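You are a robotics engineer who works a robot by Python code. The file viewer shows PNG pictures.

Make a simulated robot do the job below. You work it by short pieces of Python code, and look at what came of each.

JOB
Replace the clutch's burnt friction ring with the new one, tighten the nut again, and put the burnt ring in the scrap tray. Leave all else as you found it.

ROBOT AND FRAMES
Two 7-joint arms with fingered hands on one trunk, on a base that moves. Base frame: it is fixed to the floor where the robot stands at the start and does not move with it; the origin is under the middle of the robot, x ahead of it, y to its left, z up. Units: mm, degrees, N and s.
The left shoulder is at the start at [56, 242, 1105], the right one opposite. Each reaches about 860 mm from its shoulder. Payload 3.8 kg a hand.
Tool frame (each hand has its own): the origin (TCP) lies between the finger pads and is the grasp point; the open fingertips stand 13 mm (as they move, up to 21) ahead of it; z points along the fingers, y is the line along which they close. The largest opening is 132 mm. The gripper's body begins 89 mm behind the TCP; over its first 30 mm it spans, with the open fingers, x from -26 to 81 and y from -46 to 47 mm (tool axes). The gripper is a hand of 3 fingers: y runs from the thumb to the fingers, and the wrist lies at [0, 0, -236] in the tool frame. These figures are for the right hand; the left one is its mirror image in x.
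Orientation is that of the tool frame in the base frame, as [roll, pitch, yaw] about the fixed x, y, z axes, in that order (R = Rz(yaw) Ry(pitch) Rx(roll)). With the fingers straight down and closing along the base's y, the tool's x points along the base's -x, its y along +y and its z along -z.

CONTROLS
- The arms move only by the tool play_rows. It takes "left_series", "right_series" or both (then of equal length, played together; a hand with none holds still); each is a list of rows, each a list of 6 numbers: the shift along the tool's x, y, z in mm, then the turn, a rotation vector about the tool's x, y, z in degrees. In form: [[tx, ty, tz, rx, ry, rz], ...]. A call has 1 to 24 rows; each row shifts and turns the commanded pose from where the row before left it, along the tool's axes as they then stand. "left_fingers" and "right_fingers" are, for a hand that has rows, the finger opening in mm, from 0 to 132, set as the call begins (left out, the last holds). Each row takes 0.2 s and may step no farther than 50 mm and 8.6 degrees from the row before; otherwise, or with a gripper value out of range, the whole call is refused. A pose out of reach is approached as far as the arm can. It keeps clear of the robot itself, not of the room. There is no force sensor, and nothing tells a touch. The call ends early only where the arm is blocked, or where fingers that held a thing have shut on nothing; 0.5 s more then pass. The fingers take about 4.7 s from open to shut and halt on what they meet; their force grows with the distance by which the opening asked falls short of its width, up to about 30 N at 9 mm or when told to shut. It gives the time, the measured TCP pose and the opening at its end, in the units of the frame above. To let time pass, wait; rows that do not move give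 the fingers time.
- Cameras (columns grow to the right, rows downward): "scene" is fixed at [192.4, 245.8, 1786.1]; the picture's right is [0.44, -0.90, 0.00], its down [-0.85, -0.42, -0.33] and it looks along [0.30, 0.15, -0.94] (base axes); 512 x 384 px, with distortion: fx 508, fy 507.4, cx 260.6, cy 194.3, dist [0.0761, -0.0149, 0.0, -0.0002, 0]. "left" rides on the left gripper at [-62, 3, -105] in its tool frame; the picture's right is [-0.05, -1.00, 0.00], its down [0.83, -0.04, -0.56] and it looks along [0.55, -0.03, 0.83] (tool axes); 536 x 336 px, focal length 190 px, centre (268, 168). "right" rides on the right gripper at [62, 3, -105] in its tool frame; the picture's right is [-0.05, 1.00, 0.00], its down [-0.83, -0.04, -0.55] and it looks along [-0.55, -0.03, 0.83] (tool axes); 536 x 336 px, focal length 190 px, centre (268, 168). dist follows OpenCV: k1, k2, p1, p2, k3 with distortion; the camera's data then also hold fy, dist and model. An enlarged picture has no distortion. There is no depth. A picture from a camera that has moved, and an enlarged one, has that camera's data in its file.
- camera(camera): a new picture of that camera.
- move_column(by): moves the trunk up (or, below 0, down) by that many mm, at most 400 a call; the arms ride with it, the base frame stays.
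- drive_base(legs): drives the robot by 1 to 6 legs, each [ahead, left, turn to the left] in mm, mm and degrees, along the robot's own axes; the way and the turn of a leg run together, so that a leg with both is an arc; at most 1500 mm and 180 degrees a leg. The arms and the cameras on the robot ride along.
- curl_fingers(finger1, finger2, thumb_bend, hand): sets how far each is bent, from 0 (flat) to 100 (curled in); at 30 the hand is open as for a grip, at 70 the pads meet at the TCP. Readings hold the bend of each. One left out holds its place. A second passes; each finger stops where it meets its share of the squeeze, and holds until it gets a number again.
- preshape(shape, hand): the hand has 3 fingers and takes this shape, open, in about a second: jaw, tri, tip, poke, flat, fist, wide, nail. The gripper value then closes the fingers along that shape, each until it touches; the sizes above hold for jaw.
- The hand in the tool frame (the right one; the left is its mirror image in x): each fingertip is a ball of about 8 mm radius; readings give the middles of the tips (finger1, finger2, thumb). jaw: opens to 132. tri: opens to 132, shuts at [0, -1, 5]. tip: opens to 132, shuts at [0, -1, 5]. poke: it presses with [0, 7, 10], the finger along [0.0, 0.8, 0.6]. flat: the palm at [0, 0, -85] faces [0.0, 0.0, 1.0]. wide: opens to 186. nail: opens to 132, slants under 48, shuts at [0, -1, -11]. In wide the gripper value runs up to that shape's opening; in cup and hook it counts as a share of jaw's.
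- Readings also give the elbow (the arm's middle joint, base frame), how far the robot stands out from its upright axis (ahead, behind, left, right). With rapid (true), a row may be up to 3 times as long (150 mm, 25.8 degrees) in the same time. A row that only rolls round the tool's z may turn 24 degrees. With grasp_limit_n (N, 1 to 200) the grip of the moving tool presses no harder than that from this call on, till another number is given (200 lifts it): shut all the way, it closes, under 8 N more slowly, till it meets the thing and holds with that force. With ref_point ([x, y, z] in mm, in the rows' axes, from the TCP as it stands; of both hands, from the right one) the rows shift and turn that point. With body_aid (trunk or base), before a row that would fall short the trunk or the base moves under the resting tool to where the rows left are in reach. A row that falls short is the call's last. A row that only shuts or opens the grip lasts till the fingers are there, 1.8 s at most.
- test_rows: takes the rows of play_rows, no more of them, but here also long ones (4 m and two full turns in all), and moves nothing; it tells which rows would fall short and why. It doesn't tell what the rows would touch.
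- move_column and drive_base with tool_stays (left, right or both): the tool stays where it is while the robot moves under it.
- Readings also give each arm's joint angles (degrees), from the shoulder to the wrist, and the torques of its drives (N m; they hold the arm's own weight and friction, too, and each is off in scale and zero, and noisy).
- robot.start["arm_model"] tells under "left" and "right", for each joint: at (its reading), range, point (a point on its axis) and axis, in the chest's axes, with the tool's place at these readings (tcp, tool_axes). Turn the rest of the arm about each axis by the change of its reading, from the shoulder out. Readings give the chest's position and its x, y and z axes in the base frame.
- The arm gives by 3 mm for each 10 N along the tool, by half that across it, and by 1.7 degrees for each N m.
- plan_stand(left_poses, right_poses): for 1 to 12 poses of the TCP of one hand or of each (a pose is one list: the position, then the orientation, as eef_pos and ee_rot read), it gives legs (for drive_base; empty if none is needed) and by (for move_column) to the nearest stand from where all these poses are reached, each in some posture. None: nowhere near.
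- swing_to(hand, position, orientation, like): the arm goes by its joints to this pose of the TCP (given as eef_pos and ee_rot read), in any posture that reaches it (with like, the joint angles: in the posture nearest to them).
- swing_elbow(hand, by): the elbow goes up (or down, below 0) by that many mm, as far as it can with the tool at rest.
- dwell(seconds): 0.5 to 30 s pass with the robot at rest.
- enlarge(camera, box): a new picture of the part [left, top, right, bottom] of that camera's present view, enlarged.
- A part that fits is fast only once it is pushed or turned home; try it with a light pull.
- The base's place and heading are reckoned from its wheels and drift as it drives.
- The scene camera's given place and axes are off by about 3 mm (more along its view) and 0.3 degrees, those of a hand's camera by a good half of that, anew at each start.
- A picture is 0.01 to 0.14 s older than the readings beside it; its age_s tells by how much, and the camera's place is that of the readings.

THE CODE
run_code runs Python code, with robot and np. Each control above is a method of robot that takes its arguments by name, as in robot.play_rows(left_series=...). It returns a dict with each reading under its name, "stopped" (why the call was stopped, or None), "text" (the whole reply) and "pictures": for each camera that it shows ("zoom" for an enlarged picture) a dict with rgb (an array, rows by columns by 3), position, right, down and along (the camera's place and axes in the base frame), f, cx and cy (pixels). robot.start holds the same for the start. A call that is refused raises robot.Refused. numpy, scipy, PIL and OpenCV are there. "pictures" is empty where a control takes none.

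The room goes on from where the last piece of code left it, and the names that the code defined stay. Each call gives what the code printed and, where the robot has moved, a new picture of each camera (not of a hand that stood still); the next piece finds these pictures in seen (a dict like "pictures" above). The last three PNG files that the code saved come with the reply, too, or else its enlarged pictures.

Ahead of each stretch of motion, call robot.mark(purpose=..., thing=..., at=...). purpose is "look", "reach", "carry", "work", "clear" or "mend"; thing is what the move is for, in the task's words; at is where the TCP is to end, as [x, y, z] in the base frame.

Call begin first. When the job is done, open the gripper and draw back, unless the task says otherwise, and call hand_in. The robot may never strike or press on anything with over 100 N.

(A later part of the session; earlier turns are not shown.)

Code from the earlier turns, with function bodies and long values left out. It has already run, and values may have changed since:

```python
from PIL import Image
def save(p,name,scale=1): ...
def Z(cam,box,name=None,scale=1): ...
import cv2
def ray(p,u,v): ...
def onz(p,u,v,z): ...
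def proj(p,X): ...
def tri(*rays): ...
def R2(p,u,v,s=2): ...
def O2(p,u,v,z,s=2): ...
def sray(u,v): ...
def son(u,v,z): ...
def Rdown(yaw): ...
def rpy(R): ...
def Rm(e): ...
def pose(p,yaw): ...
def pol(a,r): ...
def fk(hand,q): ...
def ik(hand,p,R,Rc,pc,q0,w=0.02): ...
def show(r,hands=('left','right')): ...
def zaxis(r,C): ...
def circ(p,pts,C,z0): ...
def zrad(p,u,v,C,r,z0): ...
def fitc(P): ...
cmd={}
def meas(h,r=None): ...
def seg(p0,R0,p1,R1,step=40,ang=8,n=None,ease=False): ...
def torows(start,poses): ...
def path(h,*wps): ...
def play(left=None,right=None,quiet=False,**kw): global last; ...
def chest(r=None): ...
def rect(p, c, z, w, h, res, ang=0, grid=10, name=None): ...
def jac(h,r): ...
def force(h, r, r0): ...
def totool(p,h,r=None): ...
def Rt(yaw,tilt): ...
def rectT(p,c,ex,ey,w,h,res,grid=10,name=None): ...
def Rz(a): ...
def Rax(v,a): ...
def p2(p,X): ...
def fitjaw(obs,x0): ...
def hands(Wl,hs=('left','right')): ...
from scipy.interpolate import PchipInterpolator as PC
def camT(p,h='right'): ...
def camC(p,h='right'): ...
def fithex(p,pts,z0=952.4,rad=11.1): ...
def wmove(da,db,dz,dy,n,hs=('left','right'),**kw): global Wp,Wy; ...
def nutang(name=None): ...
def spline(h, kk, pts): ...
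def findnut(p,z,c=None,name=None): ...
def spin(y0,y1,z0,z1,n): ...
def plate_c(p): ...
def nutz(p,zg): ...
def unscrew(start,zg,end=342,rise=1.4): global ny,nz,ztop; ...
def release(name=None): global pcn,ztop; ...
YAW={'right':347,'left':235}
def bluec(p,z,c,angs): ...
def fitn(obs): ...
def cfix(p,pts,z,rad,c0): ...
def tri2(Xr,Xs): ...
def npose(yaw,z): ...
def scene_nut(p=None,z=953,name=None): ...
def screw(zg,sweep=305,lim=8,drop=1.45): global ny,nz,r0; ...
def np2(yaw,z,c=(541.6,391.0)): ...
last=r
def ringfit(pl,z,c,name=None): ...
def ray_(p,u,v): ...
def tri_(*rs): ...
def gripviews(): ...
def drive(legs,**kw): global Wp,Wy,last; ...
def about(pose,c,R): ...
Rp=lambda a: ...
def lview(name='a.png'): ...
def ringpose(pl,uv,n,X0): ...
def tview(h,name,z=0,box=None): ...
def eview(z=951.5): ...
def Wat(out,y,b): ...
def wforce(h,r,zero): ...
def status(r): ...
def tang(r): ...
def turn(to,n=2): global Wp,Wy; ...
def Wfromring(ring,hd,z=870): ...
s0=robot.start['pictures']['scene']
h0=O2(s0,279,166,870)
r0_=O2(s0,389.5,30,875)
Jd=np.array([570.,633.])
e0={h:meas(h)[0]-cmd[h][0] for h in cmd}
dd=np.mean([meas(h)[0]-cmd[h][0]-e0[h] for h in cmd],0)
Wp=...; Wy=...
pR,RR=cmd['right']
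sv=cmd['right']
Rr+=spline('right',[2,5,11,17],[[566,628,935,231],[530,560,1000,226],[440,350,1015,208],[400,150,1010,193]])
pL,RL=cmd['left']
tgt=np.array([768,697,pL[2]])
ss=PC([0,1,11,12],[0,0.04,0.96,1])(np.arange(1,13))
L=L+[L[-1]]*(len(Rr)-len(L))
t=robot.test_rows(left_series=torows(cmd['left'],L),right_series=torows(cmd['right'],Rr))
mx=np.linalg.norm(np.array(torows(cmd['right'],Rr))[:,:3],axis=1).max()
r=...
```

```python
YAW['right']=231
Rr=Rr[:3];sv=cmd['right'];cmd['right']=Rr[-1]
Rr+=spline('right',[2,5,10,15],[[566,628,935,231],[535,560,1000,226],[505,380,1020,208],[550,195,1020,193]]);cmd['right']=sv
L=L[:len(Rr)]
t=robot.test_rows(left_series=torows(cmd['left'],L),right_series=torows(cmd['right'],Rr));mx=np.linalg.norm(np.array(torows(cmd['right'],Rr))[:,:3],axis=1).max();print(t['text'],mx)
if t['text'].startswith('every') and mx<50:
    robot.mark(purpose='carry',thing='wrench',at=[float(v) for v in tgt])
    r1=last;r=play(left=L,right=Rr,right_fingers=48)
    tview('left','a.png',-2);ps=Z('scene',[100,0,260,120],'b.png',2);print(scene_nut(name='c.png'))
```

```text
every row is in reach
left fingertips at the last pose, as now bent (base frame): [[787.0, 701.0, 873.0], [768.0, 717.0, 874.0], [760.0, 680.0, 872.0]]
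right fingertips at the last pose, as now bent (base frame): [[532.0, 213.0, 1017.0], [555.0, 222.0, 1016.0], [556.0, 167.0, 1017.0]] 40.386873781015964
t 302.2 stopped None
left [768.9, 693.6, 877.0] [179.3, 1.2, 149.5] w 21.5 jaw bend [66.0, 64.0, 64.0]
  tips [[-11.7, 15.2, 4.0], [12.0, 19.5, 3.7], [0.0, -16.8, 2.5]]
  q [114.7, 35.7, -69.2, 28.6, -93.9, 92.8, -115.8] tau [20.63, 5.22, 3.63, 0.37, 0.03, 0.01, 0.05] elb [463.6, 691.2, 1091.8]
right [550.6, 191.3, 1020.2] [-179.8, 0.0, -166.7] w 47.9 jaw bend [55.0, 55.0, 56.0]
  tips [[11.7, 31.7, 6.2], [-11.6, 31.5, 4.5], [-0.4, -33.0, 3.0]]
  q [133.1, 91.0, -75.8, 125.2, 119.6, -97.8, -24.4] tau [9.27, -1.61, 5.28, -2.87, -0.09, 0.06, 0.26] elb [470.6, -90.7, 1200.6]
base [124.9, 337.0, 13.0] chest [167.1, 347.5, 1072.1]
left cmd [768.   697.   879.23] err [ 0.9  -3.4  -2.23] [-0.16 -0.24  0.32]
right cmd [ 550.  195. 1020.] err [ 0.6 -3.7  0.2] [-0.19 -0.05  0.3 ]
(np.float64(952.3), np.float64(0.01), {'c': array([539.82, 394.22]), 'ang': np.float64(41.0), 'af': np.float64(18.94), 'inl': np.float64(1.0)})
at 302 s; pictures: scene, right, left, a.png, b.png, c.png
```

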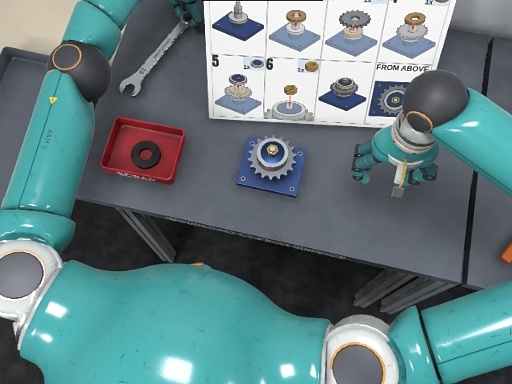

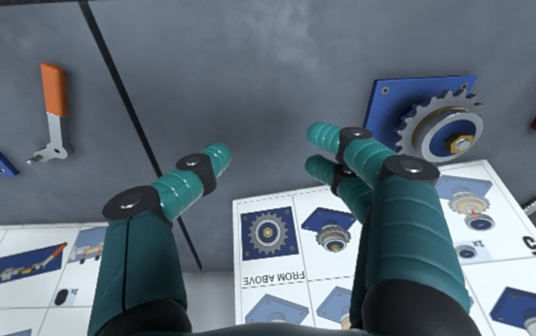

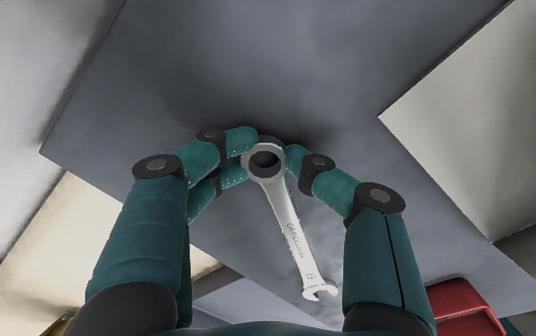

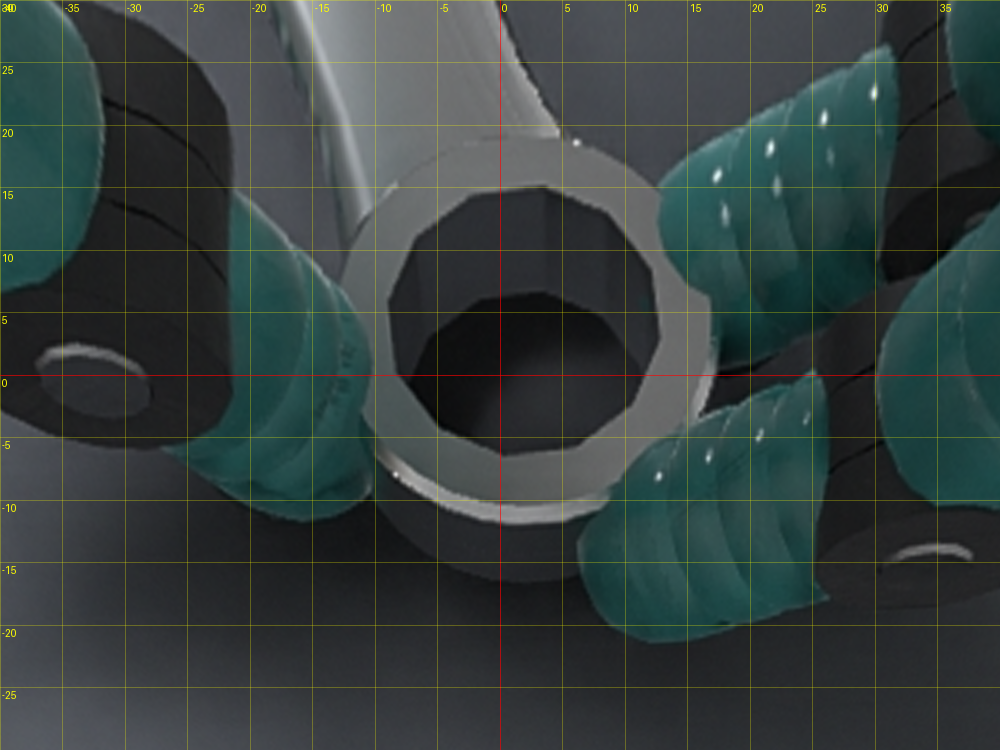

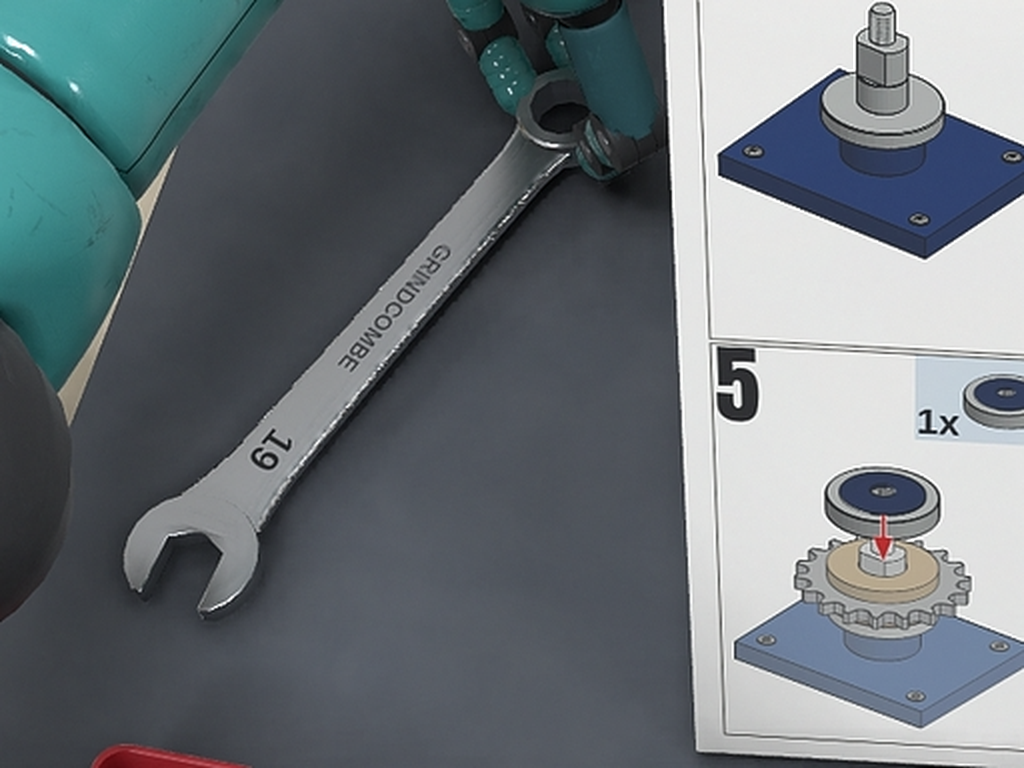

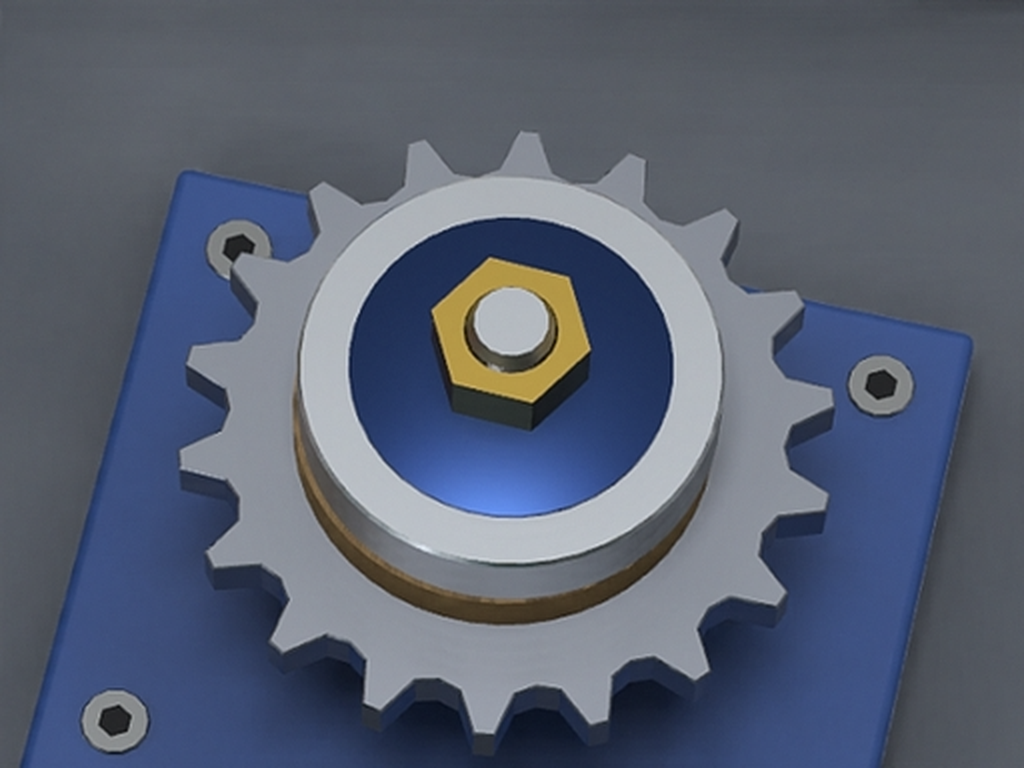

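```python
pL,RL=cmd['left']
robot.mark(purpose='clear',thing='wrench',at=[520,790,1010])
r=play(left=[(pL-[0,0,2],RL)]*4,left_fingers=44,quiet=True);print(r['left_width'],r['stopped'])
if r['left_width']>38:
    v=PC([0,2,5,10],np.array([np.r_[cmd['left'][0],0],[765,699,910,0],[695,735,965,14],[520,790,1010,45]]))(np.arange(1,11))
    L=[(q[:3],Rz(q[3])@RL) for q in v]
    t=robot.test_rows(left_series=torows(cmd['left'],L));print(t['text'])
    if t['text'].startswith('every'): r=play(left=L)
s1=robot.camera(camera='scene')['pictures']['scene'];save(s1,'a.png',2)
Image.fromarray(((s1['rgb'].astype(float)+s0['rgb'])/2).astype(np.uint8)).resize((1024,768),Image.LANCZOS).save('b.png')
Z('right',[380,70,510,180],'c.png',2);print(scene_nut())
```

```text
49.9 None
every row is in reach
left fingertips at the last pose, as now bent (base frame): [[525.0, 817.0, 1003.0], [501.0, 813.0, 1002.0], [529.0, 751.0, 1003.0]]
t 305.9 stopped None
left [518.7, 785.7, 1008.5] [179.1, 1.0, -165.3] w 44.4 jaw bend [57.0, 57.0, 56.0]
  tips [[-12.9, 29.4, 5.2], [11.8, 29.7, 4.7], [0.2, -30.6, 3.8]]
  q [108.7, 90.1, -57.4, 101.1, -75.3, 105.9, -48.2] tau [11.73, 4.17, 6.3, -1.49, 0.11, 0.11, 0.03] elb [254.4, 889.2, 1155.1]
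base [124.9, 337.0, 13.0] chest [167.0, 347.4, 1072.1]
left cmd [ 520.  790. 1010.] err [-1.3 -4.3 -1.5] [ 0.2  -0.04  0.52]
(np.float64(952.3), np.float64(0.01), {'c': array([539.82, 394.22]), 'ang': np.float64(41.0), 'af': np.float64(18.93), 'inl': np.float64(1.0)})
at 306 s; pictures: scene, left, a.png, b.png, c.png
```

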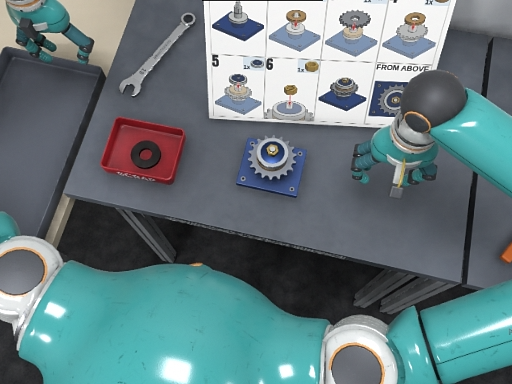

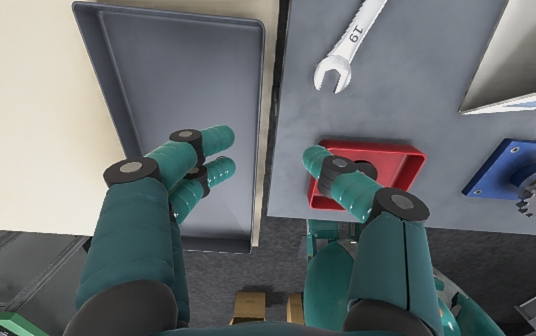

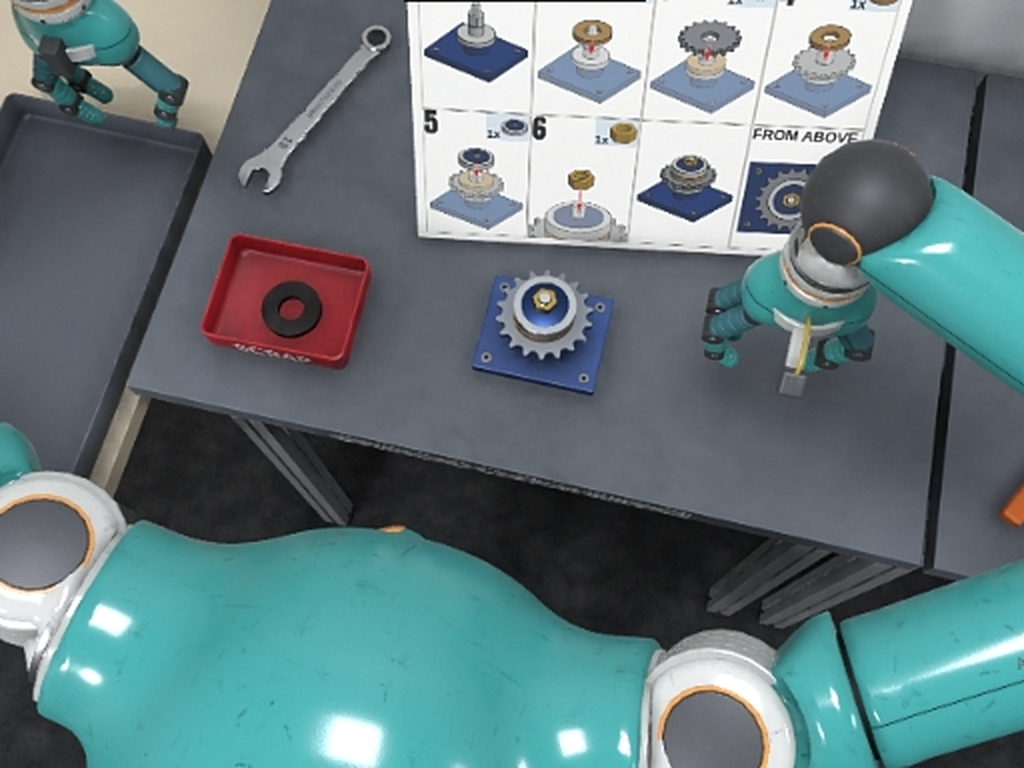

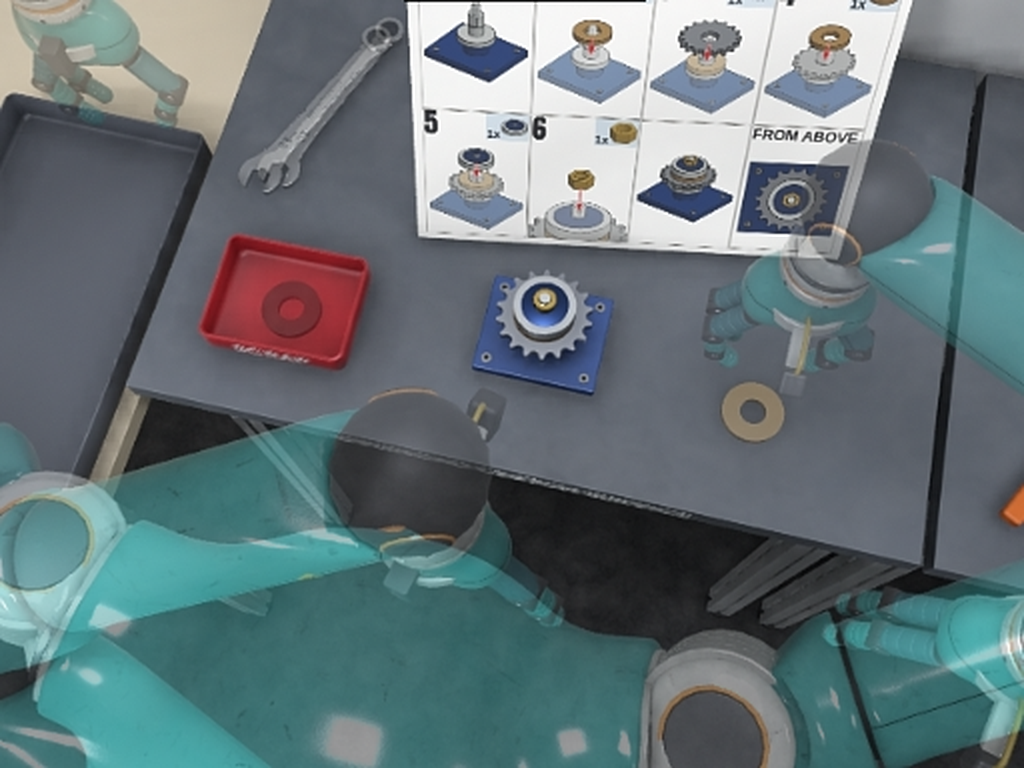

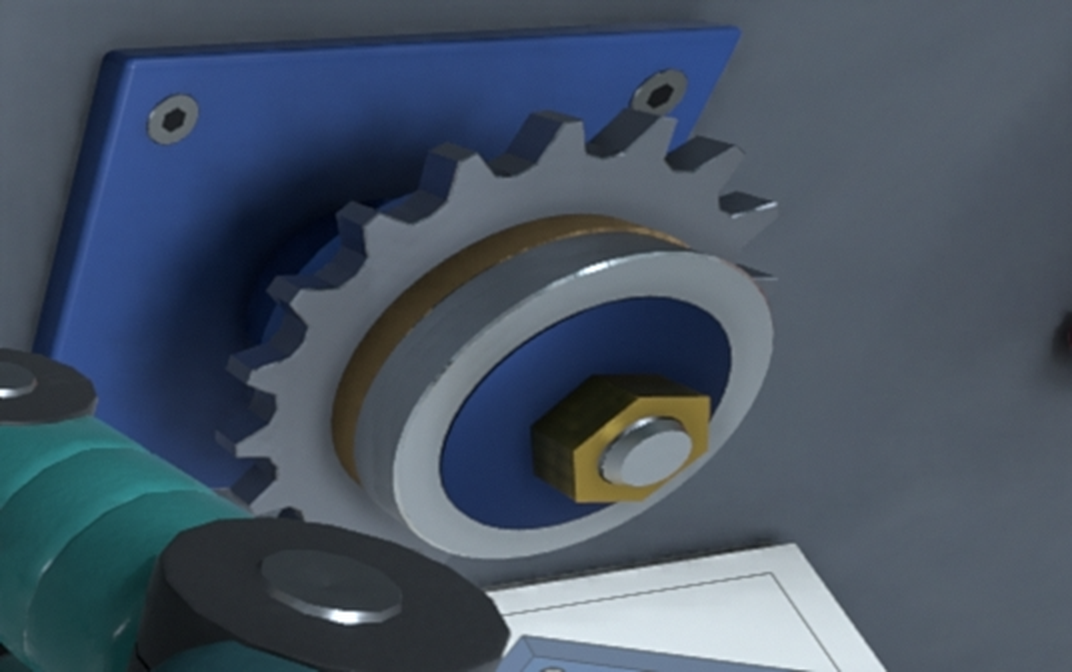

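```python
h1=O2(s1,261,172,870);r1_=O2(s1,376,38,875)
print('wrench shift',np.linalg.norm((h1+r1_-h0-r0_)/2),'turn',np.degrees(np.arctan2(*(r1_-h1)[1::-1]))-np.degrees(np.arctan2(*(r0_-h0)[1::-1])))
def tray(s):
    im=s['rgb'].astype(float);m=((im[...,0]>1.8*im[...,1])&(im[...,0]>70)).astype(np.uint8);m[:105]=0;m[195:]=0;m[:,:90]=0;m[:,200:]=0
    M=cv2.moments(cv2.convexHull(cv2.findNonZero(m)));return onz(s,M['m10']/M['m00'],M['m01']/M['m00'],885)
print('tray shift',tray(s1)-tray(s0))
```

```text
wrench shift 18.33061540141037 turn -1.4733199239998118
tray shift [ 2.19 -1.19  0.  ]
at 306 s; pictures: none, as the robot has not moved
```

Request:
hand_in()

```text
Handed in.
```

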